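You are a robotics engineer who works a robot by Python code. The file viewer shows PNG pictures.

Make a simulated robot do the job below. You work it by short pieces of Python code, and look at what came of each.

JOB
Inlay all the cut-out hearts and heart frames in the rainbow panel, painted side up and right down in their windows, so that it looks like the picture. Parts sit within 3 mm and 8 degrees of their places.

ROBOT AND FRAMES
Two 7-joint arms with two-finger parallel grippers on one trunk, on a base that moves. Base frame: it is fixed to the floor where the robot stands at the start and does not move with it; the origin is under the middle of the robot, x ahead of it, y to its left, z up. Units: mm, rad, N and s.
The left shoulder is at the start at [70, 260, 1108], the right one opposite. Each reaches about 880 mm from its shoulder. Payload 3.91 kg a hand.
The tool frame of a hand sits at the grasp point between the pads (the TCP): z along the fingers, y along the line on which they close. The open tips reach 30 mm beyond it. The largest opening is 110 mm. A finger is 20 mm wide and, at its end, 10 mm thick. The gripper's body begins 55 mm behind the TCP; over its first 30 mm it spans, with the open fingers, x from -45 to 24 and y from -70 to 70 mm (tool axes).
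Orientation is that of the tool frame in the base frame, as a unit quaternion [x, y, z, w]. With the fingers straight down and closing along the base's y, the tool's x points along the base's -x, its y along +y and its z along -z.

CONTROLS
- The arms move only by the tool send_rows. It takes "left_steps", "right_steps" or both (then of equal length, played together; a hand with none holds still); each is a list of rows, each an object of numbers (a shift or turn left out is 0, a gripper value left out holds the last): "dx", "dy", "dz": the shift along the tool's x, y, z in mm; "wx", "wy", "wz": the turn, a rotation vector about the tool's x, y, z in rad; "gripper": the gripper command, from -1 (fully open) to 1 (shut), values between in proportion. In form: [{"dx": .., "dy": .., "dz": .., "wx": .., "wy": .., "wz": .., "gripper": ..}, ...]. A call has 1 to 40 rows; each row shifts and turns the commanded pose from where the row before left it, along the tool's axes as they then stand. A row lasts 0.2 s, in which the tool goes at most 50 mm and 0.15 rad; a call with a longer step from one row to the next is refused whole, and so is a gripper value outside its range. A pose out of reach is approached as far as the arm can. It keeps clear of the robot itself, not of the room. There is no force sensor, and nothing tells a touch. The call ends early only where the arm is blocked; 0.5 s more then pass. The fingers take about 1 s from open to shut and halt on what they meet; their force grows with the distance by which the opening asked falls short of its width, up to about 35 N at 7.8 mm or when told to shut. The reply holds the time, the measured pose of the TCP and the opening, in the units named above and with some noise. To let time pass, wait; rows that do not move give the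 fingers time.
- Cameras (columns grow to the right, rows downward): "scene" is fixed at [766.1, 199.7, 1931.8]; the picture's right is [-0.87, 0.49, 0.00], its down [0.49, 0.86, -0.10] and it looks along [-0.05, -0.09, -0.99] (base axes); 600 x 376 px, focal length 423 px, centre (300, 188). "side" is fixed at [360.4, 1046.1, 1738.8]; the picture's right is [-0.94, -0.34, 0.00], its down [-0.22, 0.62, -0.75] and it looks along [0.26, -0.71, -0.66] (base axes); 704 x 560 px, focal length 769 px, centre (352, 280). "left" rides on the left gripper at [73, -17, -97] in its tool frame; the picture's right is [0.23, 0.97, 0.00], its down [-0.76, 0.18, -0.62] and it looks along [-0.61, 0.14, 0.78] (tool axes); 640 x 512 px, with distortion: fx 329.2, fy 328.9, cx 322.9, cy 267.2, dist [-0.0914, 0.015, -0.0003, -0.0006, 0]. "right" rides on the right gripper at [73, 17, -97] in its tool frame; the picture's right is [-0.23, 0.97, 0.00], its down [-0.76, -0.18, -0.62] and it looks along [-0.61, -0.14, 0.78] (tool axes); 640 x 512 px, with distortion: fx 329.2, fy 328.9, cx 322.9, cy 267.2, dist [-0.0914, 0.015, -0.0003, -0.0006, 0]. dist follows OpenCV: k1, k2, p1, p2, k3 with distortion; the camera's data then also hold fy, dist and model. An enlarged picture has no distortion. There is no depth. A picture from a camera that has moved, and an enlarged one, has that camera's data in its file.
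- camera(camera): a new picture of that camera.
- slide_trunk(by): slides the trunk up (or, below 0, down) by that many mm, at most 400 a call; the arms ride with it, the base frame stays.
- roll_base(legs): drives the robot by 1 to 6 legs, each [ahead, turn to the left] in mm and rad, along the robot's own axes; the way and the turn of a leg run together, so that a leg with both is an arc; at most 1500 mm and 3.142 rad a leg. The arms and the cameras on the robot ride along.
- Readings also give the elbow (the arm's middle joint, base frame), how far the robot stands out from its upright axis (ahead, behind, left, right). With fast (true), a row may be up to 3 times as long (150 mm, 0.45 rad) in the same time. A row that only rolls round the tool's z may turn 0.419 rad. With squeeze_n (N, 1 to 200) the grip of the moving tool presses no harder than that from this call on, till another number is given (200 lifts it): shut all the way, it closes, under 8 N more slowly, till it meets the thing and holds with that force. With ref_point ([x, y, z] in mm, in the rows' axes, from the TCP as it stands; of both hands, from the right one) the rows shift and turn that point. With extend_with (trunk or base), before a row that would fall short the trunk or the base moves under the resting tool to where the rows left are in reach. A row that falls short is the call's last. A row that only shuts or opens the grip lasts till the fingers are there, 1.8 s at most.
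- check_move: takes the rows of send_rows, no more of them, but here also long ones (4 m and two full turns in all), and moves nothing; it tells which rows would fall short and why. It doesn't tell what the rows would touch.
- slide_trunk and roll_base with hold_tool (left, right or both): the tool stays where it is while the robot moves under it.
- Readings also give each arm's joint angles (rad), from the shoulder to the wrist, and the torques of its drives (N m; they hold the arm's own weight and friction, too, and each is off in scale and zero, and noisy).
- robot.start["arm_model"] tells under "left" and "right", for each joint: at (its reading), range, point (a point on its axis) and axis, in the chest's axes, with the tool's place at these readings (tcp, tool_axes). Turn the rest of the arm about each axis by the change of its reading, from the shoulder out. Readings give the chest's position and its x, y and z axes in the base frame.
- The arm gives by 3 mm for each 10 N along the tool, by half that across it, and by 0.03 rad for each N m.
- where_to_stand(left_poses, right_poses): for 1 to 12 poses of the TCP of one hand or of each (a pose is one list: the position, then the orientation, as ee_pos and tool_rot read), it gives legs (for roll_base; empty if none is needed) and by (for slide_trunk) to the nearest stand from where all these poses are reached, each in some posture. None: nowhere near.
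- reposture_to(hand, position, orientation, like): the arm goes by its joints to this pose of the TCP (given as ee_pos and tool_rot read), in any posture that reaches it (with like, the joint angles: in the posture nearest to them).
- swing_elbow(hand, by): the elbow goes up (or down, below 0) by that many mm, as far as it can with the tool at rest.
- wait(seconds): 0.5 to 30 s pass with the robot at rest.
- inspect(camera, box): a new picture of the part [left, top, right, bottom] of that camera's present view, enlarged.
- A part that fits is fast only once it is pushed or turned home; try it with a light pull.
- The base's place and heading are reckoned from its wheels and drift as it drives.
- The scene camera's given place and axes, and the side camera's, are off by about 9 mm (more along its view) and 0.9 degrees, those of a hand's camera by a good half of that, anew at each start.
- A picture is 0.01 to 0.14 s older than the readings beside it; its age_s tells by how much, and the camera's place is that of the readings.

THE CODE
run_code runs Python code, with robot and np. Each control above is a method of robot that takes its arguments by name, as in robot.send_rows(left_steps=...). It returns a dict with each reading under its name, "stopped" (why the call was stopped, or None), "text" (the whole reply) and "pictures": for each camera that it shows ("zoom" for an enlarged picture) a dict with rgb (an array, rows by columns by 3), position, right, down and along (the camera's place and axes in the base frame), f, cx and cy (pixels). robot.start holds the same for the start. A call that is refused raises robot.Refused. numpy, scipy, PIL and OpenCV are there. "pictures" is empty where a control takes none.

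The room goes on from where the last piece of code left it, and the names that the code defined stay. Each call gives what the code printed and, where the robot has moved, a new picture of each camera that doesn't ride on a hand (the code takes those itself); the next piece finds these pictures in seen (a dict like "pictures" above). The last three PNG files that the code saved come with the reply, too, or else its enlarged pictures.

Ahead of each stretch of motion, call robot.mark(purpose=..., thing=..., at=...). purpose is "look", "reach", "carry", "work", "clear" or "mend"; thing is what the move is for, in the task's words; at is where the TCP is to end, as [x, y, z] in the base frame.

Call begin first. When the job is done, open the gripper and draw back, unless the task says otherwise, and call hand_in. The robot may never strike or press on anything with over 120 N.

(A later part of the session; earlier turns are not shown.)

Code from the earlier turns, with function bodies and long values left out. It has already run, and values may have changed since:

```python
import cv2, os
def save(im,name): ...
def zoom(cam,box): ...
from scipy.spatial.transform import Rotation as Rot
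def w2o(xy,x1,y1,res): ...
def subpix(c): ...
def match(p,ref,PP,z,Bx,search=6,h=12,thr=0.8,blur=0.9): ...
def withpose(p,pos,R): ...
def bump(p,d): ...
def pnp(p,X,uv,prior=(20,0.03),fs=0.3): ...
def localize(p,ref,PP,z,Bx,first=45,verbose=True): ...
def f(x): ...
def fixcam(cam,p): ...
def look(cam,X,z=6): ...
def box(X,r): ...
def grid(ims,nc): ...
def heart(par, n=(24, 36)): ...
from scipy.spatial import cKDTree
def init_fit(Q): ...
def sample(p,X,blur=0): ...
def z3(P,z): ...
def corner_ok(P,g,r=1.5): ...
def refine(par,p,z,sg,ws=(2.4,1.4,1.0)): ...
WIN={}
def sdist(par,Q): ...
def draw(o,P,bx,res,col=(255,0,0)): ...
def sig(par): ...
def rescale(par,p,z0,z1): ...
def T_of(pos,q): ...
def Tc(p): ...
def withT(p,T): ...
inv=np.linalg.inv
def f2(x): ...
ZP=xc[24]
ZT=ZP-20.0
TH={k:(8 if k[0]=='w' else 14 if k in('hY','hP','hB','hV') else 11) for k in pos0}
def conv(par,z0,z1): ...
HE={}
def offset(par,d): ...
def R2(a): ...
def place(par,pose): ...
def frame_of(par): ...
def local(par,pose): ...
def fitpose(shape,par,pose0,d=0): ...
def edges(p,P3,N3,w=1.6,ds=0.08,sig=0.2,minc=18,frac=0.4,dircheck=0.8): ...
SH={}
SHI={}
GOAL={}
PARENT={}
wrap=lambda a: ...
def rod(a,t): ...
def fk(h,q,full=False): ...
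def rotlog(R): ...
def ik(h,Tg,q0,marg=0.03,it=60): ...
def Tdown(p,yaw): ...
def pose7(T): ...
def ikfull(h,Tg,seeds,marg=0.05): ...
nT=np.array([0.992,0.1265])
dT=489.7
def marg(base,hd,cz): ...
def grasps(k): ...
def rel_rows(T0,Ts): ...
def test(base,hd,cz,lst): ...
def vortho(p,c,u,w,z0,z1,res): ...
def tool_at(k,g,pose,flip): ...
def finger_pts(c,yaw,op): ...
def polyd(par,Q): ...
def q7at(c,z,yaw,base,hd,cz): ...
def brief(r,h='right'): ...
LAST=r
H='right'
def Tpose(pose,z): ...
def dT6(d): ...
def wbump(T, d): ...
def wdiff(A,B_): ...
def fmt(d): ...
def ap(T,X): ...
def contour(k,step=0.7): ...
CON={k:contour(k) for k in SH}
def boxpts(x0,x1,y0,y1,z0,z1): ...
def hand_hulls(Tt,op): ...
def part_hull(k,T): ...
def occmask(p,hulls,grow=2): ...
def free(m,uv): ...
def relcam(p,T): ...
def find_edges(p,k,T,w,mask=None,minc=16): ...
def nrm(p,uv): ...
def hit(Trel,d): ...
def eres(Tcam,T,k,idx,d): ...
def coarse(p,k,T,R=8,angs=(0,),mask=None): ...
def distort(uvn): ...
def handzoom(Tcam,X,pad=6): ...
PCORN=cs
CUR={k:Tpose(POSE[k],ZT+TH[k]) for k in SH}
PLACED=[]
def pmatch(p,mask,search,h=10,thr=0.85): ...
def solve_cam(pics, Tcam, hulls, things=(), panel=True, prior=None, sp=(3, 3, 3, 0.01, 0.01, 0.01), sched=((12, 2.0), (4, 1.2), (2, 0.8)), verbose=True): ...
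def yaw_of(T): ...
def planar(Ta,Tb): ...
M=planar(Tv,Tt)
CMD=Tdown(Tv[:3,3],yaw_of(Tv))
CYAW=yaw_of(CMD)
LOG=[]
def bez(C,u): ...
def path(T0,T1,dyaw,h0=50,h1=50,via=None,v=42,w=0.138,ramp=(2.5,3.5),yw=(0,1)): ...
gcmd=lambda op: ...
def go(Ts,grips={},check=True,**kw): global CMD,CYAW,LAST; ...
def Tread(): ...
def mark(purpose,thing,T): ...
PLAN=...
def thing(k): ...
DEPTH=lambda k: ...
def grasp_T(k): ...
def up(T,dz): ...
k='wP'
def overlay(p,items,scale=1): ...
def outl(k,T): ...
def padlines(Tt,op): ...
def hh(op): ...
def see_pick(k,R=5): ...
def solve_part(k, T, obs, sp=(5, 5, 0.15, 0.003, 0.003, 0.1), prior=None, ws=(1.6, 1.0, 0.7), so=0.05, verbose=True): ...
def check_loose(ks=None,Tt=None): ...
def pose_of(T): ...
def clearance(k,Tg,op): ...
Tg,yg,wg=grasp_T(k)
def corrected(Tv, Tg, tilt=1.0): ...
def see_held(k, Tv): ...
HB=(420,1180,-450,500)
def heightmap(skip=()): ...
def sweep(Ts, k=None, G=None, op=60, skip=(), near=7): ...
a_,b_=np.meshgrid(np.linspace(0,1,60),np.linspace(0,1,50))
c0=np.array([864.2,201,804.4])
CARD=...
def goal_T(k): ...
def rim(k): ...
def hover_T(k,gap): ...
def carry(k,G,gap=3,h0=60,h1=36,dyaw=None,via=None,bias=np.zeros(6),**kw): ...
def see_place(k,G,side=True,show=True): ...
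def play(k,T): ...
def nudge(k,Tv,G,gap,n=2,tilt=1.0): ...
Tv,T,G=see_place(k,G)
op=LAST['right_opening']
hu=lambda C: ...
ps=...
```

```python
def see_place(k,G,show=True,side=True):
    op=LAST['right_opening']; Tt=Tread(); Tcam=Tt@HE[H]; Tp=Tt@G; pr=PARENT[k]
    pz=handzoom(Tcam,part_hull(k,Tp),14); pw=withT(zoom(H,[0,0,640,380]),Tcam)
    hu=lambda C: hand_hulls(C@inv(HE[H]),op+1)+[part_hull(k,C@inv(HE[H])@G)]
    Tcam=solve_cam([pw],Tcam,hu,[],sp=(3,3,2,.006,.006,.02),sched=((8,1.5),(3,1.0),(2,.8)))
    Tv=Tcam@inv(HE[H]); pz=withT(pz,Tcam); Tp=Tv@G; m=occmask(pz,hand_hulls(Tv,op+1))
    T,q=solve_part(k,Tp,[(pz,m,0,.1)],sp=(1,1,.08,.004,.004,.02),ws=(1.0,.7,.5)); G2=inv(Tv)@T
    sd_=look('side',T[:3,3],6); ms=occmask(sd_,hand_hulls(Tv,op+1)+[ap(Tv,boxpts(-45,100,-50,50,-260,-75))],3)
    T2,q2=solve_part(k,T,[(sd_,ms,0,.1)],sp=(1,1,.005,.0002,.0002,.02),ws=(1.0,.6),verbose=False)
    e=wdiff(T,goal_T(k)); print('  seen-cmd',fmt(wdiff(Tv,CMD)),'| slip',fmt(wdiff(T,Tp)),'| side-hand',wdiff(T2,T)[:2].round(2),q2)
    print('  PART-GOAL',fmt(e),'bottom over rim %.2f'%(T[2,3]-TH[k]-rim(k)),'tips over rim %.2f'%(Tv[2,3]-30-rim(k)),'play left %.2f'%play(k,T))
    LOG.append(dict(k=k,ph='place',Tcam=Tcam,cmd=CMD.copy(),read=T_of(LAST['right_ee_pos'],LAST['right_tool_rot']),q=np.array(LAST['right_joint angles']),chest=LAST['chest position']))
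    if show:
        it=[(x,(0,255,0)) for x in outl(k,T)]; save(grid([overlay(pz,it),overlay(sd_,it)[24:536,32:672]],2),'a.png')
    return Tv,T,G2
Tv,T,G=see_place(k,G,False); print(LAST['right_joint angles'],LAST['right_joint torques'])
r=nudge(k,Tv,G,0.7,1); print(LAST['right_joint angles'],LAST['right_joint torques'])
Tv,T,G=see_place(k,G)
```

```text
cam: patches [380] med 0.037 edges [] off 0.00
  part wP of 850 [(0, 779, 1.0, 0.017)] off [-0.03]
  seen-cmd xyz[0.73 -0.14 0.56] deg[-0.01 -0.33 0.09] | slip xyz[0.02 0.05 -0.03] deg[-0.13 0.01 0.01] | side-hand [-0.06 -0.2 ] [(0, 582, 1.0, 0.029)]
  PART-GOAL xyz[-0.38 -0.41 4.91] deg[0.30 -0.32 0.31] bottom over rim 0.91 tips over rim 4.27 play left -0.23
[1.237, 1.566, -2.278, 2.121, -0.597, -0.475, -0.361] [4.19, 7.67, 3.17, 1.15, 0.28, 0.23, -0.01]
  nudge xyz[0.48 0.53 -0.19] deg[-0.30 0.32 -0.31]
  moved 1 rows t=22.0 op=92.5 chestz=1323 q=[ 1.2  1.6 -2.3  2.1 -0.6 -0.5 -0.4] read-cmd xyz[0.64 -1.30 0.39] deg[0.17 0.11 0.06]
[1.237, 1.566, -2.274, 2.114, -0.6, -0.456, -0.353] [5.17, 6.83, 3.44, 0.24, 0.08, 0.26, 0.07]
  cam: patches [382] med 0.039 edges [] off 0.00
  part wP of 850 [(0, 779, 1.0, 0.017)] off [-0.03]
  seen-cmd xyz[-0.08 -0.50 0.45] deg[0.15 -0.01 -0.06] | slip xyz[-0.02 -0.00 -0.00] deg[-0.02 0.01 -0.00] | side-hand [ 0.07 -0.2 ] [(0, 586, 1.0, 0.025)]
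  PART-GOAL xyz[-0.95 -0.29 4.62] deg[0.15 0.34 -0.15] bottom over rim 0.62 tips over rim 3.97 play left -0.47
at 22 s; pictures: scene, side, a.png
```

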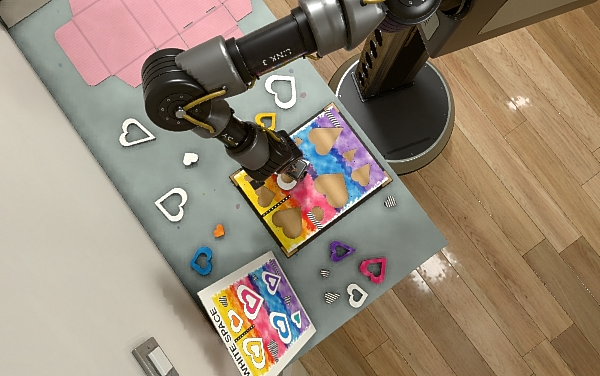

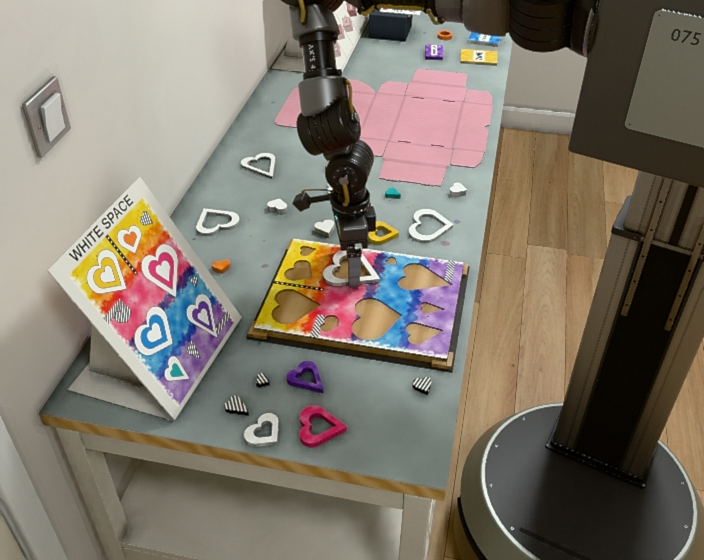

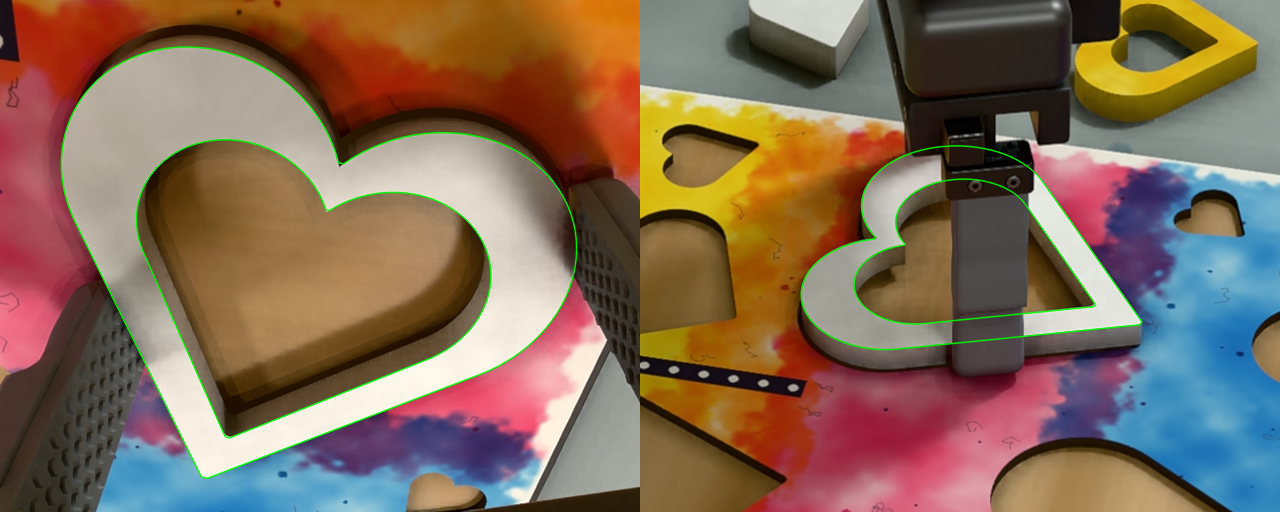

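```python
def chestT():
    T=np.eye(4); T[:3,:3]=Rot.from_matrix(np.array(LAST['chest axes']).T).as_matrix(); T[:3,3]=LAST['chest position']; return M@T
def jac(q):
    T,ps,ax=fk(H,q,True); R=chestT()[:3,:3]; return np.vstack([R@np.cross(ax,T[:3,3]-ps).T,R@ax.T])
W6=np.diag([1/200]*3+[1]*3)
np.set_printoptions(precision=2)
prev=None
for L in LOG:
    J=jac(L['q']); Tv_=L['Tcam']@inv(HE[H]); e=wdiff(Tv_,L['cmd']); nv=np.linalg.svd(W6@J)[2][-1]; nv*=np.sign(nv[0])
    print(L['ph'],'q',L['q'],'joint err mrad',1e3*np.linalg.pinv(W6@J)@W6@e,'null',nv)
    if prev is not None:
        dc=wdiff(L['cmd'],prev['cmd'])
        if np.linalg.norm(dc[:3])<40:
            print('    dq cmd ',1e3*np.linalg.pinv(W6@J)@W6@dc); print('    dq seen',1e3*np.linalg.pinv(W6@J)@W6@wdiff(L['Tcam']@inv(HE[H]),prev['Tcam']@inv(HE[H]))); print('    dq read',1e3*(L['q']-prev['q']))
    prev=L
print('down 1mm',1e3*np.linalg.pinv(W6@J)@W6@np.array([0,0,-1,0,0,0]))
print(J[:3]/1000)
np.set_printoptions(precision=3)
```

```text
pick q [ 1.41  0.55 -2.16  1.74 -0.92 -0.24  0.95] joint err mrad [ 0.92  0.38  0.39  3.87 -2.18 -2.53  6.07] null [ 0.36 -0.21 -0.69  0.06  0.51  0.19  0.23]
pick q [ 1.38  0.62 -2.17  1.71 -0.88 -0.24  0.87] joint err mrad [-0.01  0.89 -0.27  0.49 -0.07 -2.72  2.12] null [ 0.36 -0.21 -0.71  0.06  0.49  0.18  0.24]
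    dq cmd  [-23.87  57.14 -22.23 -30.19  50.63   2.59 -79.51]
    dq seen [-24.79  57.4  -22.87 -33.67  52.66   2.68 -83.19]
    dq read [-28.  64. -12. -29.  42.  -2. -88.]
place q [ 1.25  1.57 -2.27  2.12 -0.62 -0.46 -0.35] joint err mrad [ 3.39  1.82  3.38 -1.85 -9.19  4.31  4.67] null [ 0.71  0.   -0.71  0.   -0.   -0.   -0.  ]
place q [ 1.24  1.57 -2.28  2.12 -0.6  -0.47 -0.36] joint err mrad [ 0.92  1.04  0.87  2.39 -3.6  -6.84  0.33] null [ 0.7  -0.   -0.71  0.    0.01  0.    0.  ]
    dq cmd  [ -8.89  -5.27  -8.6   -2.18  25.22  -6.35 -11.46]
    dq seen [-11.46  -6.17 -11.11   1.97  30.99 -17.45 -15.99]
    dq read [ -9.  -5.  -9.   4.  24. -14. -14.]
place q [ 1.24  1.57 -2.27  2.11 -0.6  -0.46 -0.35] joint err mrad [-0.45  3.71 -0.43  2.23  3.6  -1.4  -2.92] null [ 0.7  -0.   -0.71  0.    0.01  0.    0.  ]
    dq cmd  [ 2.68 -2.27  2.6  -5.66 -9.07 11.67  8.75]
    dq seen [ 1.27  0.38  1.26 -5.86 -1.79 17.12  5.49]
    dq read [ 0.  0.  4. -7. -3. 19.  8.]
down 1mm [-2.17 -2.81 -2.1  -2.53  4.96 -0.06 -0.84]
[[ 0.07  0.22  0.07 -0.44 -0.03 -0.19 -0.  ]
 [ 0.47 -0.27  0.47  0.    0.25 -0.03 -0.  ]
 [ 0.12  0.08  0.12  0.11  0.    0.    0.  ]]
at 22 s; pictures: none, as the robot has not moved
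```

```python
LAST=robot.wait(seconds=1.0); print(LAST['time'],LAST['right_joint angles'],LAST['right_joint torques'],fmt(wdiff(Tread(),CMD)))
Tv,T,G=see_place(k,G,False); save(np.zeros((8,8,3),np.uint8),'a.png')
```

```text
23.0 [1.237, 1.566, -2.274, 2.114, -0.6, -0.456, -0.354] [4.58, 7.68, 3.45, 1.17, 0.17, 0.03, 0.04] xyz[0.15 -0.29 0.29] deg[0.17 0.11 0.06]
  cam: patches [385] med 0.036 edges [] off 0.00
  part wP of 850 [(0, 779, 1.0, 0.017)] off [-0.03]
  seen-cmd xyz[0.15 -0.13 0.16] deg[0.11 0.09 -0.12] | slip xyz[0.01 0.01 0.00] deg[0.00 -0.00 0.00] | side-hand [ 0.05 -0.15] [(0, 589, 1.0, 0.031)]
  PART-GOAL xyz[-0.75 0.08 4.33] deg[0.11 0.43 -0.20] bottom over rim 0.33 tips over rim 3.68 play left -0.15
at 23 s; pictures: scene, side, a.png
```

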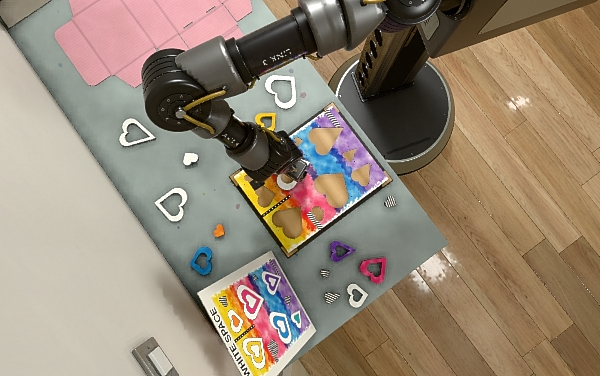

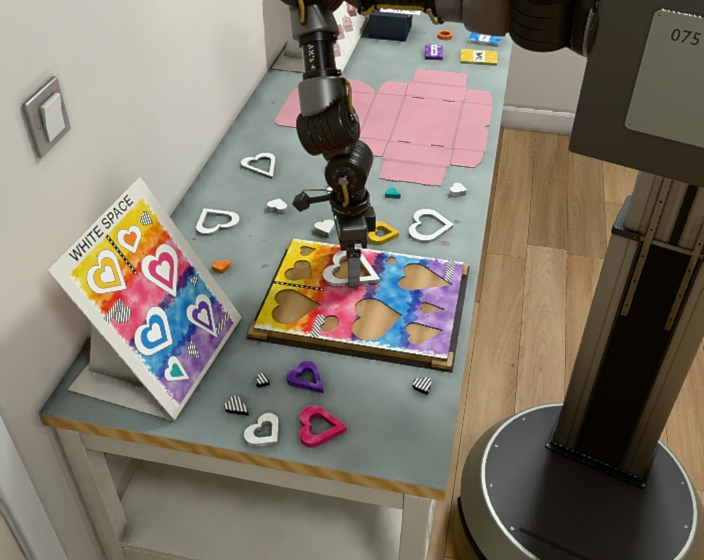

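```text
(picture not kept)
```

```python
def nudge(k,Tv,G,gap,n=1,hold=3,tilt=1.0):
    Tn=corrected(Tv,hover_T(k,gap)@inv(G),tilt); d=wdiff(Tn,CMD); Ts=[]
    for i in range(1,n+1):
        e=d.copy(); e[2]*=i/n; Ts.append(wbump(CMD,e))
    print('  nudge',fmt(d)); return go(Ts+[Ts[-1]]*hold,check=False)
r=nudge(k,Tv,G,0.6)
Tv,T,G=see_place(k,G)
```

```text
nudge xyz[0.58 -0.02 0.30] deg[-0.11 -0.43 0.20]
  moved 4 rows t=23.9 op=92.5 chestz=1323 q=[ 1.2  1.6 -2.3  2.1 -0.6 -0.5 -0.3] read-cmd xyz[1.77 0.11 -0.12] deg[0.03 0.13 -0.13]
  cam: patches [376] med 0.038 edges [] off 0.00
  part wP of 850 [(0, 779, 1.0, 0.018)] off [-0.03]
  seen-cmd xyz[0.34 -0.13 0.53] deg[-0.02 0.11 -0.33] | slip xyz[-0.00 0.00 -0.00] deg[-0.00 0.00 0.00] | side-hand [ 0.05 -0.18] [(0, 583, 1.0, 0.031)]
  PART-GOAL xyz[0.21 -0.05 4.96] deg[-0.13 0.02 -0.22] bottom over rim 0.96 tips over rim 4.36 play left 0.20
at 24 s; pictures: scene, side, a.png
```

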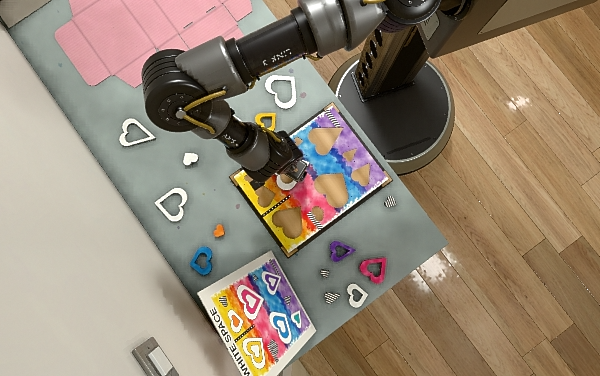

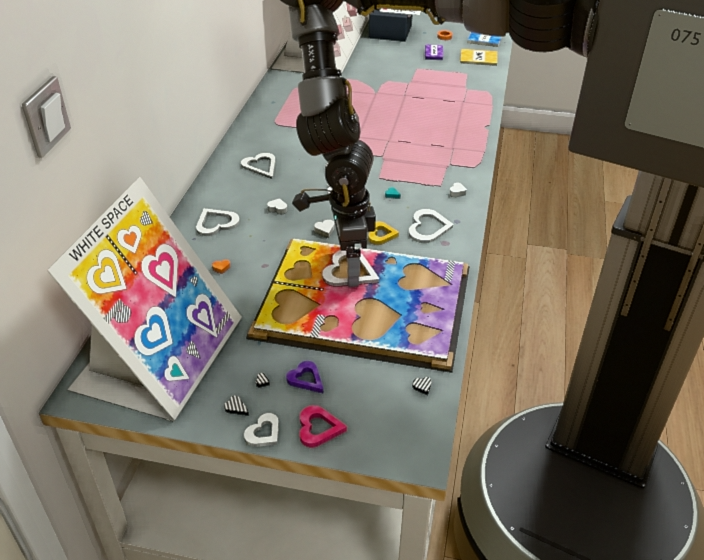

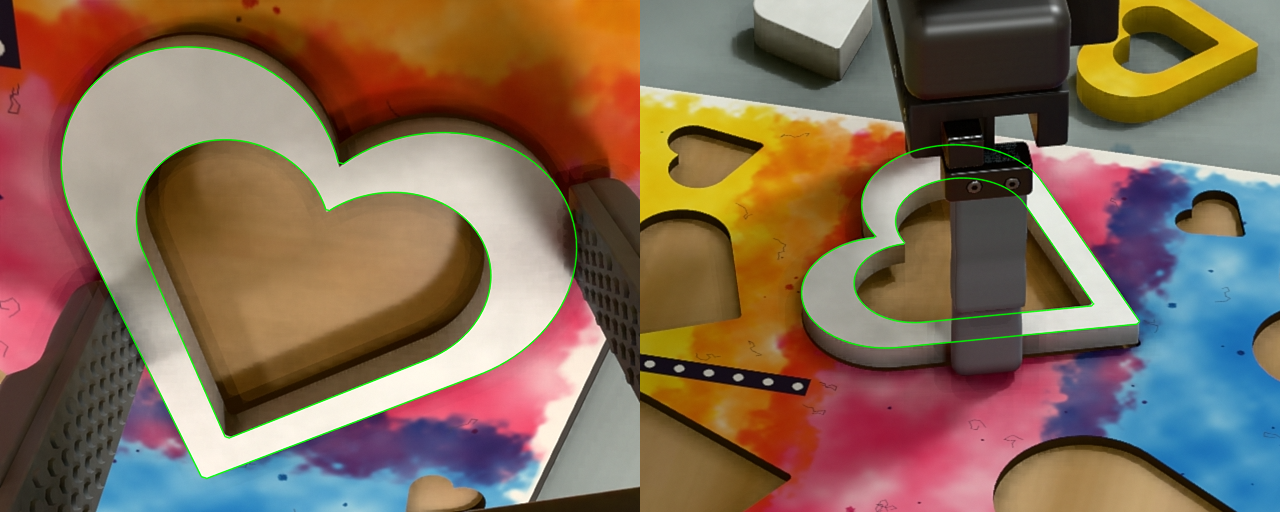

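```python
def insert(k,Tv,T,gain=0.7,fr=(.18,.5,.85,1,1)):
    e=wdiff(goal_T(k),T); drop=min(Tv[2,3]-30-rim(k)-0.35,-e[2])
    d=np.zeros(6); d[5]=e[5]*gain; lever=Tv[:2,3]-T[:2,3]; d[:2]=e[:2]*gain+d[5]*np.array([-lever[1],lever[0]])
    Ts=[wbump(CMD,np.r_[d[:2],-drop*f,0,0,d[5]]) for f in fr]; print('  insert',fmt(np.r_[d[:2],-drop,0,0,d[5]])); return go(Ts,check=False)
r=insert(k,Tv,T)
Tv,T,G=see_place(k,G)
```

```text
insert xyz[-0.13 0.04 -4.01] deg[0.00 0.00 0.15]
  moved 5 rows t=25.0 op=92.4 chestz=1323 q=[ 1.2  1.6 -2.3  2.1 -0.6 -0.5 -0.4] read-cmd xyz[1.30 0.58 1.59] deg[0.03 0.13 -0.04]
  cam: patches [371] med 0.037 edges [] off 0.00
  part wP of 850 [(0, 779, 1.0, 0.015)] off [-0.03]
  seen-cmd xyz[0.25 0.38 1.85] deg[0.02 0.10 -0.01] | slip xyz[-0.03 -0.02 0.03] deg[0.28 -0.40 -0.02] | side-hand [ 0.02 -0.07] [(0, 581, 1.0, 0.031)]
  PART-GOAL xyz[-0.09 0.47 2.30] deg[0.18 -0.39 0.24] bottom over rim -1.70 tips over rim 1.67 play left -0.08
at 25 s; pictures: scene, side, a.png
```

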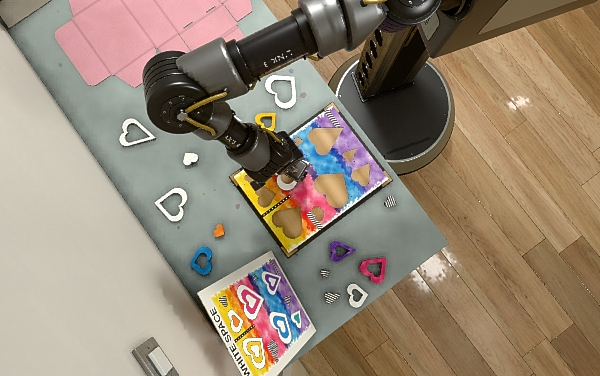

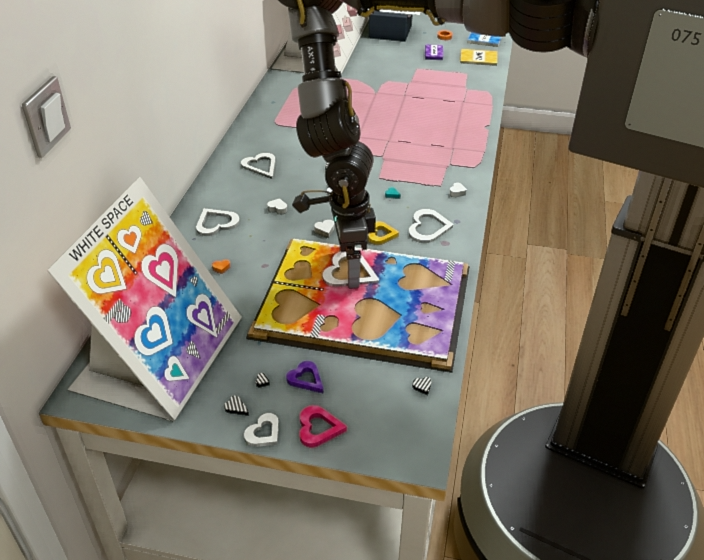

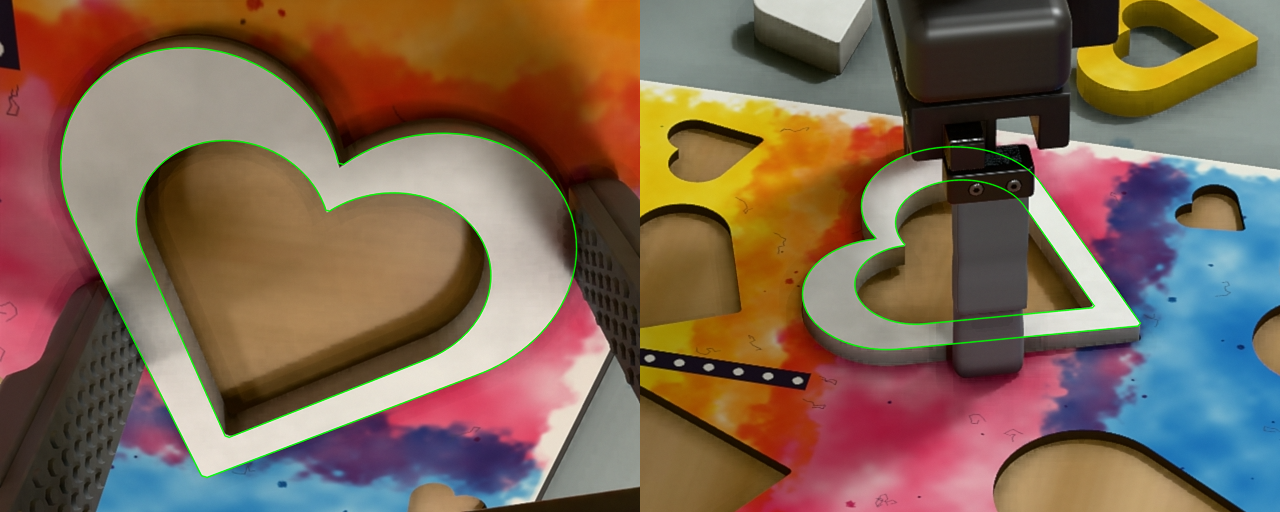

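```python
mark('clear',thing(k),CMD); r=go([CMD.copy()],{0:gcmd(wg+6)},check=False)
def see_seated(k,T,show=True):
    op=LAST['right_opening']; Tcam=Tread()@HE[H]
    pz=handzoom(Tcam,part_hull(k,T),14); pw=withT(zoom(H,[0,0,640,380]),Tcam)
    hu=lambda C: hand_hulls(C@inv(HE[H]),op+1)+[part_hull(k,T)]
    Tcam=solve_cam([pw],Tcam,hu,[],sp=(3,3,2,.006,.006,.02),sched=((8,1.5),(3,1.0),(2,.8)),verbose=False)
    Tv=Tcam@inv(HE[H]); pz=withT(pz,Tcam); m=occmask(pz,hand_hulls(Tv,op+1))
    sd_=look('side',T[:3,3],6); sd_=dict(sd_,position=sd_['position']+[-.04,.17,0]); ms=occmask(sd_,hand_hulls(Tv,op+1)+[ap(Tv,boxpts(-45,100,-50,50,-260,-75))],3)
    best=None; Tg=goal_T(k)
    for T0 in (Tg,T):
        T1,q=solve_part(k,T0,[(pz,m,0,.1),(sd_,ms,1,.12)],sp=(2,2,2,.03,.03,.03),ws=(1.2,.8,.5),verbose=False); sc=sum(a[1]*a[2] for a in q)
        if best is None or sc>best[0]: best=(sc,T1,q)
    _,T,q=best; zz=ap(T,z3(CON[k][0],0))[:,2]-Tg[2,3]
    print('  SEATED?',k,fmt(wdiff(T,Tg)),'edge height %.2f..%.2f'%(zz.min(),zz.max()),'play %.2f'%play(k,T),q,'of',len(CON[k][0]),'| seen-cmd',fmt(wdiff(Tv,CMD)))
    if show:
        it=[(x,(0,255,0)) for x in outl(k,T)]; save(grid([overlay(pz,it),overlay(sd_,it)[24:536,32:672]],2),'a.png')
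    return Tv,T,zz.max()
Tv,T,hi=see_seated(k,T)
```

```text
moved 1 rows t=25.8 op=99.3 chestz=1323 q=[ 1.2  1.6 -2.3  2.1 -0.6 -0.5 -0.4] read-cmd xyz[1.40 0.37 1.59] deg[0.03 0.13 -0.04]
  SEATED? wP xyz[0.08 0.32 -0.22] deg[-0.11 0.04 0.21] edge height -0.33..-0.13 play 0.13 [(0, 850, 1.0, 0.02), (1, 586, 1.0, 0.046)] of 850 | seen-cmd xyz[0.30 0.21 1.85] deg[0.03 0.11 -0.02]
at 26 s; pictures: scene, side, a.png
```

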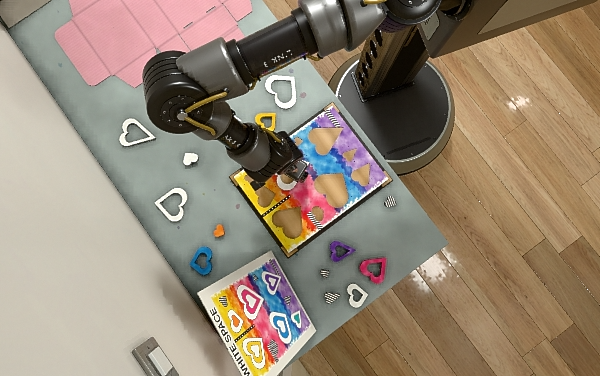

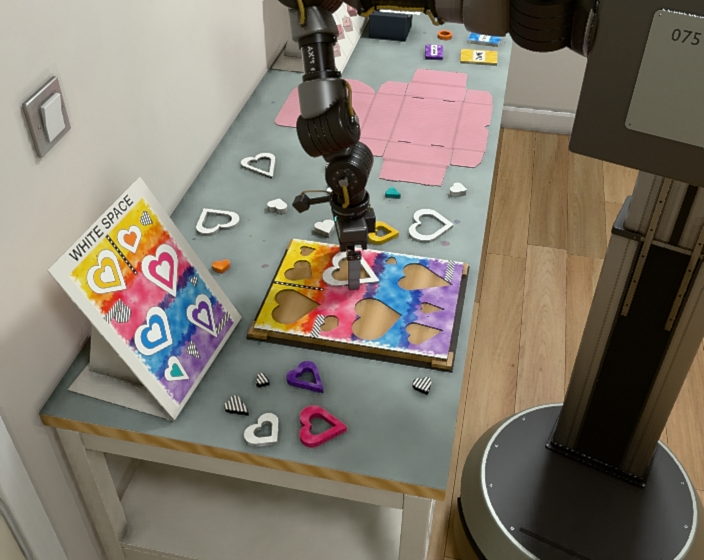

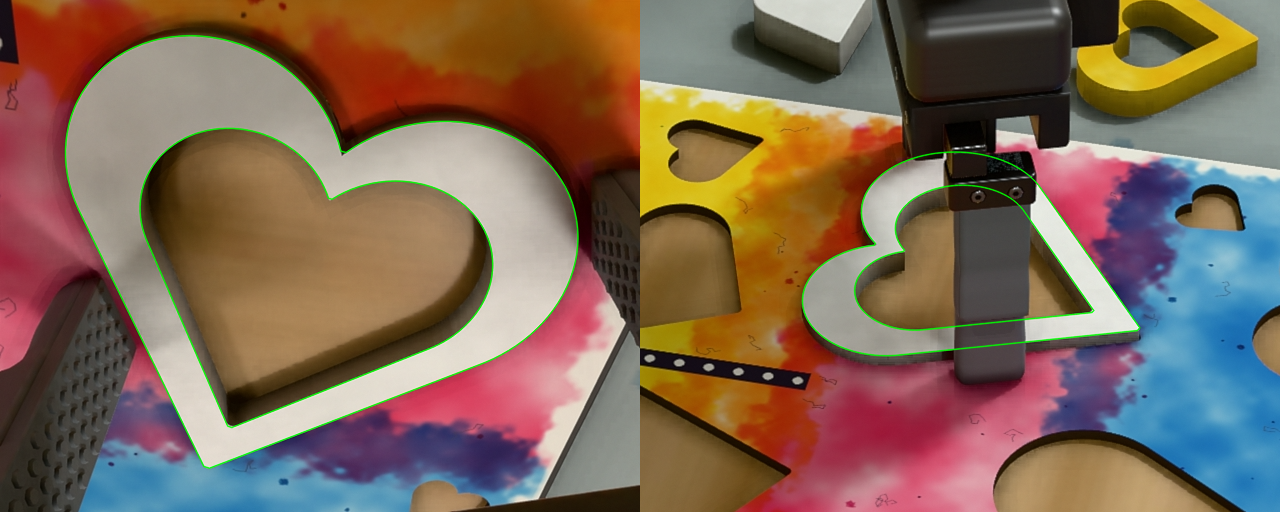

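```python
def commit(k,T):
    CUR[k]=Tpose(pose_of(T),ZP-4.15+TH[k]); PLACED.append(k)
commit(k,T)
TIP=1.7
DEPTH=lambda k: 3.4 if k[0]=='w' else 4.2 if k[0]=='s' else 3.6
def goal_T(k):
    pr=PARENT[k]; Tg=Tpose(GOAL[k],ZP-4.15+TH[k])
    if pr: Tg=Tpose(pose_of(CUR[pr]),0)@inv(Tpose(GOAL[pr],0))@Tg
    return Tg
def sidepic(X,z=6):
    p=look('side',X,z); return dict(p,position=p['position']+[-.04,.17,0])
def sidemask(p,Tv,op): return occmask(p,hand_hulls(Tv,op+1)+[ap(Tv,boxpts(-45,100,-50,50,-260,-75))],3)
BIAS=np.array([.25,0,.35,0,0,0])
def reach(k,h0=42,h1=42,via=None,hover=12,dry=False,**kw):
    Tg,yg,wg=grasp_T(k); Tn=wbump(up(Tg,hover),-BIAS); Ts=path(CMD,Tn,yg-CYAW,h0,h1,via,**kw); op=min(110,wg+10)
    sw=sweep(Ts,None,None,op); sw2=sweep(Ts,None,None,LAST['right_opening']); cl=clearance(k,Tg,op); print('  reach',k,len(Ts),'yaw %.0f->%.0f'%(np.degrees(CYAW),np.degrees(yg)),sw,sw2['below'],'finger room',cl)
    if dry: return Ts
    assert min(sw['below'][0],sw2['below'][0])>6 and sw['card']>10 and sw['wall']>8 and cl[0]>3
    i=[n for n,T in enumerate(Ts) if T[2,3]-30>ZP+12][0]+1
    mark('reach',thing(k),Tg); return go(Ts,{i:gcmd(op)})
def find_part(k):
    # hand camera, with the hand's pose taken from the readings: has the part shifted?
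    op=LAST['right_opening']; Tcam=Tread()@HE[H]; pw=withT(zoom(H,[0,0,640,380]),Tcam); m=occmask(pw,hh(op)(Tcam))
    T1,sc=coarse(pw,k,CUR[k],4,np.radians([-1,0,1]),m)
    if sc<(0.3 if k[0]=='s' else 0.5): save(overlay(pw,[(x,(0,255,0)) for x in outl(k,CUR[k])]),'a.png'); raise RuntimeError('part not where expected %.2f'%sc)
def pick(k):
    find_part(k); Tv,pz,pw=see_pick(k,4); Tg,yg,wg=grasp_T(k); e=wdiff(Tv,CMD)
    assert np.linalg.norm(e[:3])<4.5
    b=BIAS+(e-BIAS)*np.array([.6,.6,.6,0,0,.5]); Tn=wbump(Tg,-b); d=wdiff(Tn,CMD)
    Ts=[wbump(CMD,d*np.array([a,a,f,a,a,a])) for a,f in ((.7,.3),(1,.75),(1,1),(1,1))]
    go(Ts,{3:1.0},check=False,squeeze_n=12)
    op=LAST['right_opening']; print('  width %.1f opening %.1f'%(wg,op)); assert abs(op-wg+1)<2
    Tv=wbump(CMD,b); Tcam=Tv@HE[H]; pz=handzoom(Tcam,part_hull(k,CUR[k]),14); m=occmask(pz,hand_hulls(Tv,op+1))
    T1,sc=coarse(pz,k,CUR[k],3,np.radians([-3,-2,-1,0,1,2,3]),m)
    T,q=solve_part(k,T1,[(pz,m,0,.1)],sp=(3,3,.4,.004,.004,.05),ws=(1.2,.8,.6),so=.03); G=inv(Tv)@T
    print('  in hand: shift',fmt(wdiff(T,CUR[k])),'depth %.2f'%(30-G[2,3])); save(overlay(pz,[(x,(0,255,0)) for x in outl(k,T)])[::2,::2],'g.png')
    assert q[0][1]*q[0][2]>.4*len(CON[k][0]) and 30-G[2,3]>2
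    return G
def carry(k,G,gap=1.8,h0=58,h1=36,dyaw=None,via=None,dry=False,**kw):
    Tn=wbump(hover_T(k,gap)@inv(G),-BIAS); dy=wrap(yaw_of(Tn)-yaw_of(CMD)) if dyaw is None else dyaw+wrap(yaw_of(Tn)-yaw_of(CMD)-dyaw)
    Ts=path(CMD,Tn,dy,h0,h1,via,**{'ramp':(2.5,4.5),**kw}); sw=sweep(Ts,k,G,LAST['right_opening'],(k,)); print('  carry',len(Ts),sw)
    if dry: return Ts
    assert sw['below'][0]>5 and sw['card']>10 and sw['wall']>8
    mark('carry',thing(k),goal_T(k)@inv(G)); return go(Ts+[Ts[-1]]*2)
def see_place(k,G,show=True):
    op=LAST['right_opening']; Tt=Tread(); Tcam=Tt@HE[H]; Tp=Tt@G
    pz=handzoom(Tcam,part_hull(k,Tp),14); pw=withT(zoom(H,[0,0,640,380]),Tcam)
    hu=lambda C: hand_hulls(C@inv(HE[H]),op+1)+[part_hull(k,C@inv(HE[H])@G)]
    Tcam=solve_cam([pw],Tcam,hu,[],sp=(3,3,2,.006,.006,.02),sched=((8,1.5),(3,1.0),(2,.8)))
    Tv=Tcam@inv(HE[H]); pz=withT(pz,Tcam); Tp=Tv@G; m=occmask(pz,hand_hulls(Tv,op+1))
    sd_=sidepic(Tp[:3,3]); ms=sidemask(sd_,Tv,op)
    T,q=solve_part(k,Tp,[(pz,m,0,.1),(sd_,ms,1,.25)],sp=(1,1,.3,.005,.005,.02),ws=(1.0,.7,.5),so=.03); G2=inv(Tv)@T
    print('  seen-cmd',fmt(wdiff(Tv,CMD)),'| slip',fmt(wdiff(T,Tp)))
    print('  PART-GOAL',fmt(wdiff(T,goal_T(k))),'bottom over rim %.2f'%(T[2,3]-TH[k]-rim(k)),'tips over rim %.2f'%(Tv[2,3]-30-TIP-rim(k)),'play left %.2f'%play(k,T))
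    LOG.append(dict(k=k,ph='place',Tcam=Tcam,cmd=CMD.copy(),read=T_of(LAST['right_ee_pos'],LAST['right_tool_rot']),q=np.array(LAST['right_joint angles']),chest=LAST['chest position']))
    if show:
        it=[(x,(0,255,0)) for x in outl(k,T)]; save(grid([overlay(pz,it),overlay(sd_,it)[24:536,32:672]],2),'a.png')
    assert q[0][1]*q[0][2]>.35*len(CON[k][0])
    return Tv,T,G2
def insert(k,Tv,T,gain=0.8):
    e=wdiff(goal_T(k),T); drop=min(Tv[2,3]-30-TIP-rim(k)-0.2,-e[2]); gap=T[2,3]-TH[k]-rim(k)
    d=np.zeros(6); d[5]=e[5]*gain; lever=Tv[:2,3]-T[:2,3]; d[:2]=e[:2]*gain+d[5]*np.array([-lever[1],lever[0]])
    zs=[max(gap-.6,.3),gap+.6,(gap+.6+drop)/2+.3,drop]; zs=np.minimum(zs,drop)
    Ts=[wbump(CMD,np.r_[d[:2],-z,0,0,d[5]]) for z in zs]; print('  insert',fmt(np.r_[d[:2],-drop,0,0,d[5]])); return go(Ts+Ts[-1:],check=False)
PLAN['cP']=('side2',233)
k='cP'; reach(k); G=pick(k); carry(k,G); Tv,T,G=see_place(k,G)
```

```text
reach cP 13 yaw 209->233 {'below': (11.2, 1), 'card': 134, 'wall': 293} (11.3, 1) finger room (24.2, 'cV')
  moved 13 rows t=28.8 op=75.4 chestz=1323 q=[ 1.3  0.7 -2.   1.4 -1.  -0.1 -0.4] read-cmd xyz[-0.68 -0.72 -0.24] deg[-0.31 0.10 -0.08]
  cam: patches [] med 0.000 edges [('cP', 542, 0.031), ('wO', 262, 0.03), ('cV', 257, 0.043), ('cP', 542, 0.059)] off -0.01
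  coarse 0.77 seen-cmd xyz[0.63 -0.35 -0.21] deg[-0.39 0.17 -0.20] seen-read xyz[1.31 0.37 0.03] deg[-0.09 0.06 -0.12]
  moved 4 rows t=31.0 op=64.5 chestz=1323 q=[ 1.3  0.7 -2.   1.4 -1.  -0.1 -0.4] read-cmd xyz[-0.24 -0.03 -0.88] deg[-0.00 -0.26 -0.18]
  width 65.6 opening 64.5
  part cP of 542 [(0, 479, 1.0, 0.016)] off [-0.04]
  in hand: shift xyz[-0.21 -0.27 -0.30] deg[0.18 0.20 0.07] depth 3.30
  carry 13 {'below': (16.2, 10), 'card': 140, 'wall': 296}
  moved 15 rows t=34.2 op=64.5 chestz=1321 q=[ 1.1  1.6 -2.1  2.2 -0.7 -0.5 -0.3] read-cmd xyz[1.22 1.26 1.08] deg[0.02 0.06 0.31]
  cam: patches [477] med 0.036 edges [] off 0.00
  part cP of 542 [(0, 480, 0.99, 0.019), (1, 306, 0.99, 0.051)] off [-0.04 -0.04]
  seen-cmd xyz[-0.41 0.94 0.94] deg[-0.14 0.07 0.17] | slip xyz[-0.11 -0.03 -0.21] deg[-0.10 0.18 0.05]
  PART-GOAL xyz[-0.82 0.83 10.17] deg[-0.25 0.25 0.22] bottom over rim 2.17 tips over rim 8.42 play left -0.71
at 34 s; pictures: scene, side, g.png, a.png
```

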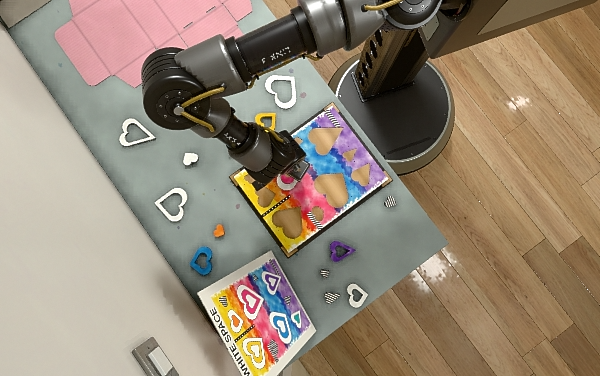

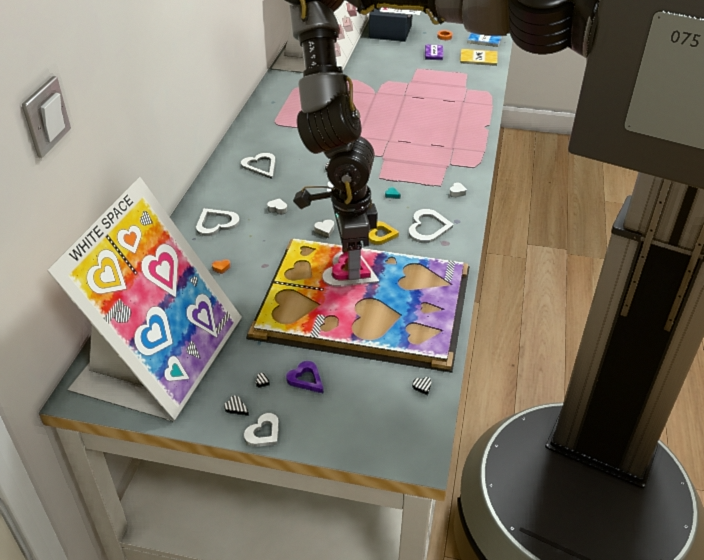

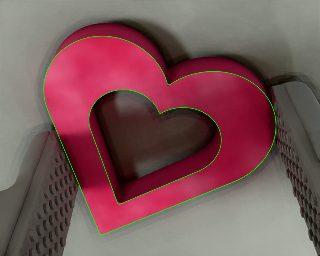

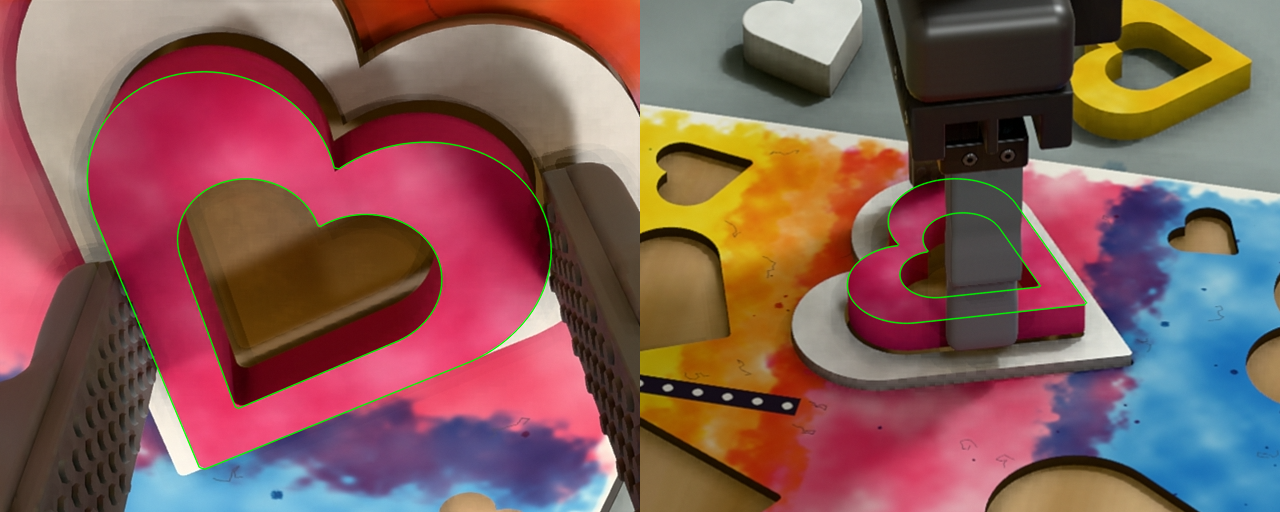

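```python
def nudge(k,Tv,T,gap,hold=3,gain=1.0,tilt=0):
    e=wdiff(hover_T(k,gap),T); d=np.zeros(6); d[5]=e[5]; d[3:5]=e[3:5]*tilt; lever=Tv[:3,3]-T[:3,3]
    bot=T[:3,:3]@[0,0,-TH[k]]; e[:2]-=bot[:2]*(1-tilt)
    d[:3]=e[:3]+np.cross(d[3:],lever); d[[0,1,5]]*=gain; Tn=wbump(CMD,d); print('  nudge',fmt(d)); return go([Tn]*(1+hold),check=False)
nudge(k,Tv,T,0.9); Tv,T,G=see_place(k,G)
```

```text
nudge xyz[0.85 -0.79 -1.27] deg[0.00 -0.00 -0.22]
  moved 4 rows t=35.0 op=64.5 chestz=1321 q=[ 1.1  1.6 -2.1  2.1 -0.7 -0.5 -0.3] read-cmd xyz[1.06 1.45 -0.14] deg[-0.11 0.14 0.05]
  cam: patches [474] med 0.038 edges [] off 0.00
  part cP of 542 [(0, 480, 0.99, 0.016), (1, 307, 0.99, 0.062)] off [-0.05 -0.04]
  seen-cmd xyz[0.04 1.38 0.64] deg[-0.13 0.09 -0.13] | slip xyz[0.01 0.01 0.00] deg[-0.01 -0.07 -0.03]
  PART-GOAL xyz[0.52 0.52 8.60] deg[-0.24 0.20 -0.33] bottom over rim 0.60 tips over rim 6.84 play left -0.26
at 35 s; pictures: scene, side, a.png
```

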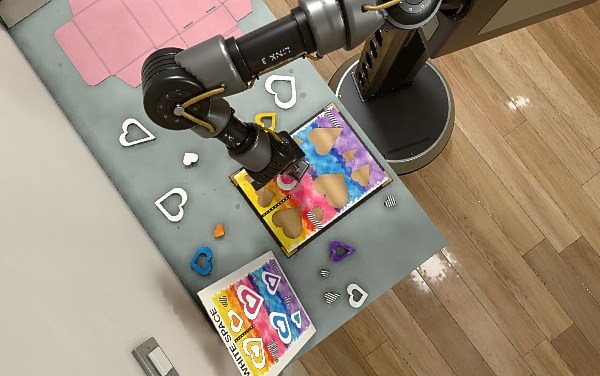

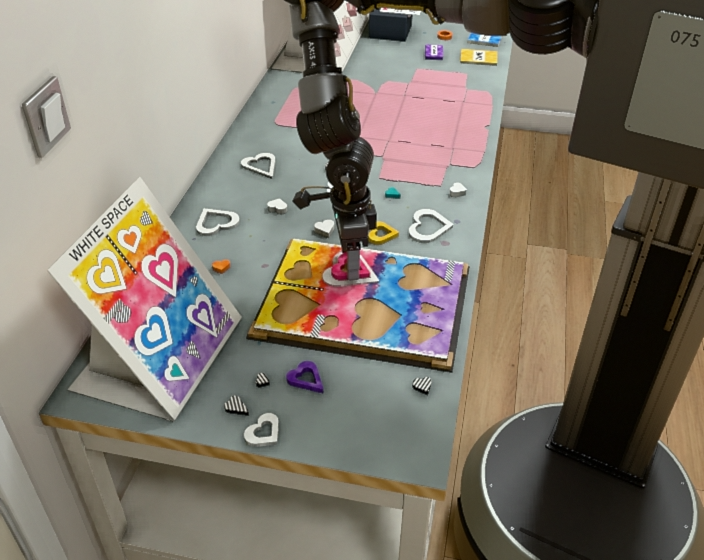

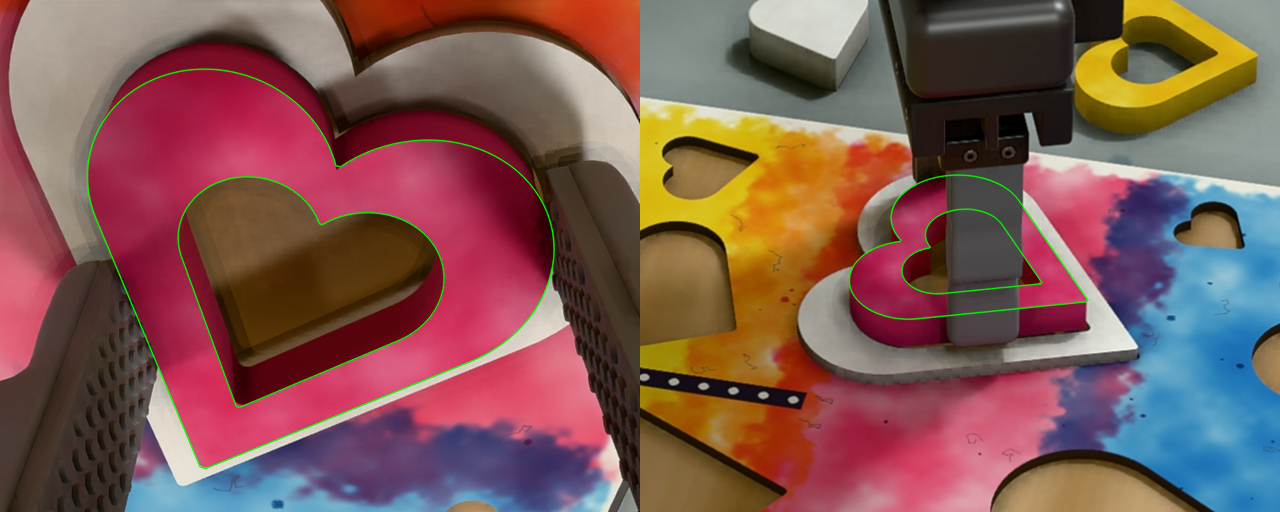

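```python
np.set_printoptions(precision=1)
def red(J): # joints 1 and 3 lumped
    return np.c_[(J[:,0]+J[:,2])/2,J[:,1],J[:,3:]]
prev=None
for L in LOG:
    if L['ph']!='place': prev=None; continue
    J=red(jac(L['q'])); Tv_=L['Tcam']@inv(HE[H]); e=wdiff(Tv_,L['cmd'])
    s_=''
    if prev is not None: s_='dq cmd '+str(1e3*np.linalg.solve(J,wdiff(L['cmd'],prev['cmd'])))
    print(L['k'],(L['q']*1000).astype(int),'chest',L['chest'][2],'err',1e3*np.linalg.solve(J,e),s_); prev=L
np.set_printoptions(precision=3)
```

```text
wP [ 1246  1571 -2269  2117  -621  -461  -347] chest 1323.1 err [ 6.8  1.8 -1.8 -9.2  4.3  4.7] 
wP [ 1237  1566 -2278  2121  -597  -475  -361] chest 1323.1 err [ 1.8  1.   2.4 -3.6 -6.8  0.3] dq cmd [-17.5  -5.3  -2.2  25.2  -6.3 -11.5]
wP [ 1237  1566 -2274  2114  -600  -456  -353] chest 1323.1 err [-0.9  3.7  2.2  3.6 -1.4 -2.9] dq cmd [ 5.3 -2.3 -5.7 -9.1 11.7  8.8]
wP [ 1237  1566 -2274  2114  -600  -456  -354] chest 1323.1 err [-0.2  2.6 -0.3  3.   2.3 -1.9] dq cmd [ 0.  0.  0. -0.  0. -0.]
wP [ 1239  1564 -2271  2115  -613  -464  -346] chest 1323.1 err [ 3.1  2.7 -0.4 -2.9  4.   4.3] dq cmd [ 1.4 -1.7  2.5 -5.8 -9.4  2. ]
wP [ 1232  1553 -2274  2108  -599  -463  -354] chest 1323.2 err [ 9.2  5.5  3.  -9.3  3.7  0.6] dq cmd [-16.9 -11.5  -9.9  19.6  -0.5  -5.5]
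cP [ 1100  1578 -2077  2150  -684  -469  -318] chest 1321.3 err [  7.4  -1.3   1.5 -11.    2.5   3.9] 
cP [ 1096  1576 -2079  2145  -677  -466  -314] chest 1321.3 err [  7.8  -1.9  -0.9 -10.3   4.5   8.2] dq cmd [-5.9 -0.3 -4.7  7.7  1.6 -2. ]
at 35 s; pictures: none, as the robot has not moved
```

```python
LAST=robot.wait(seconds=1.0); print(LAST['time'],LAST['right_joint angles'],LAST['right_joint torques'],LAST['chest position'],fmt(wdiff(Tread(),CMD)))
Tv,T,G=see_place(k,G,False); save(np.zeros((8,8,3),np.uint8),'a.png')
```

```text
36.0 [1.096, 1.576, -2.079, 2.145, -0.677, -0.466, -0.314] [4.39, 10.61, 3.76, 1.08, 0.17, 0.12, 0.1] [193.4, -75.3, 1321.3] xyz[1.16 1.44 -0.04] deg[-0.11 0.14 0.05]
  cam: patches [476] med 0.038 edges [] off 0.00
  part cP of 542 [(0, 480, 0.99, 0.016), (1, 308, 0.99, 0.062)] off [-0.05 -0.04]
  seen-cmd xyz[0.06 1.47 0.70] deg[-0.12 0.09 -0.11] | slip xyz[-0.00 0.00 -0.01] deg[-0.00 0.00 -0.00]
  PART-GOAL xyz[0.54 0.61 8.65] deg[-0.24 0.20 -0.31] bottom over rim 0.65 tips over rim 6.90 play left -0.32
at 36 s; pictures: scene, side, a.png
```

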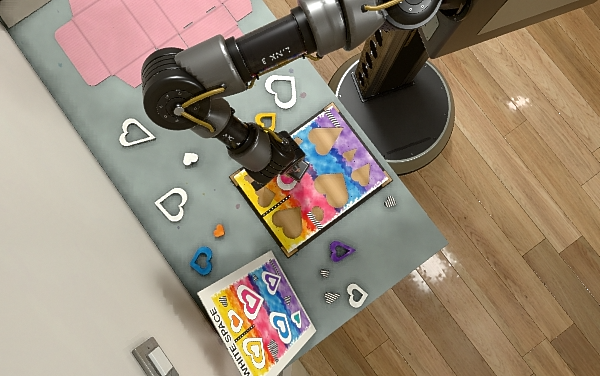

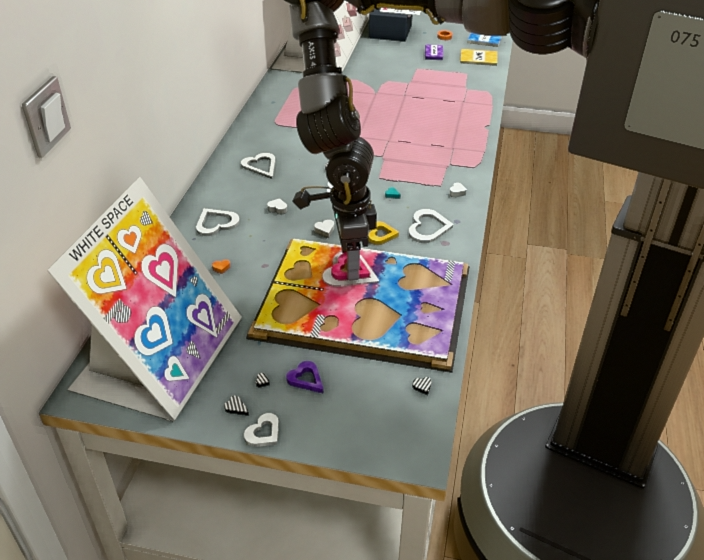

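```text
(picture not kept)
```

```python
nudge(k,Tv,T,0.65,hold=2); print(LAST['right_joint angles']); Tv,T,G=see_place(k,G,False); save(np.zeros((8,8,3),np.uint8),'a.png')
```

```text
nudge xyz[-0.47 -0.55 -0.00] deg[0.00 -0.00 0.31]
  moved 3 rows t=36.7 op=64.5 chestz=1321 q=[ 1.1  1.6 -2.1  2.1 -0.7 -0.5 -0.3] read-cmd xyz[0.71 0.01 0.86] deg[-0.00 0.17 0.21]
[1.093, 1.578, -2.079, 2.147, -0.674, -0.468, -0.325]
  cam: patches [475] med 0.037 edges [] off 0.00
  part cP of 542 [(0, 481, 1.0, 0.015), (1, 303, 0.99, 0.067)] off [-0.05 -0.04]
  seen-cmd xyz[0.09 1.22 0.49] deg[-0.13 0.10 0.10] | slip xyz[0.03 -0.00 0.05] deg[0.06 -0.03 -0.01]
  PART-GOAL xyz[0.07 -0.21 8.49] deg[-0.19 0.18 0.21] bottom over rim 0.49 tips over rim 6.69 play left 0.20
at 37 s; pictures: scene, side, a.png
```

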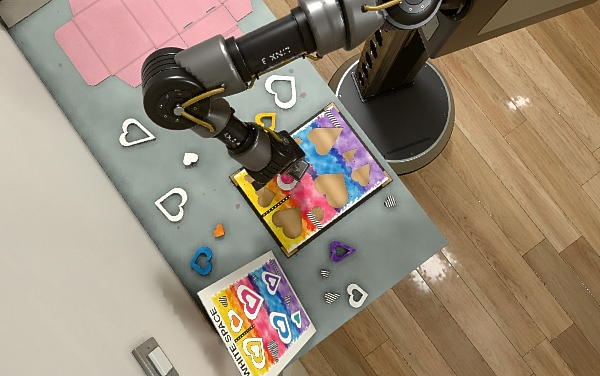

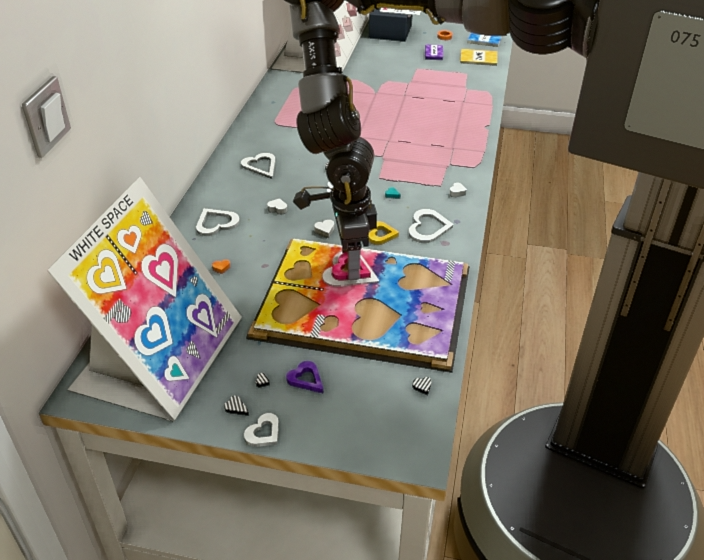

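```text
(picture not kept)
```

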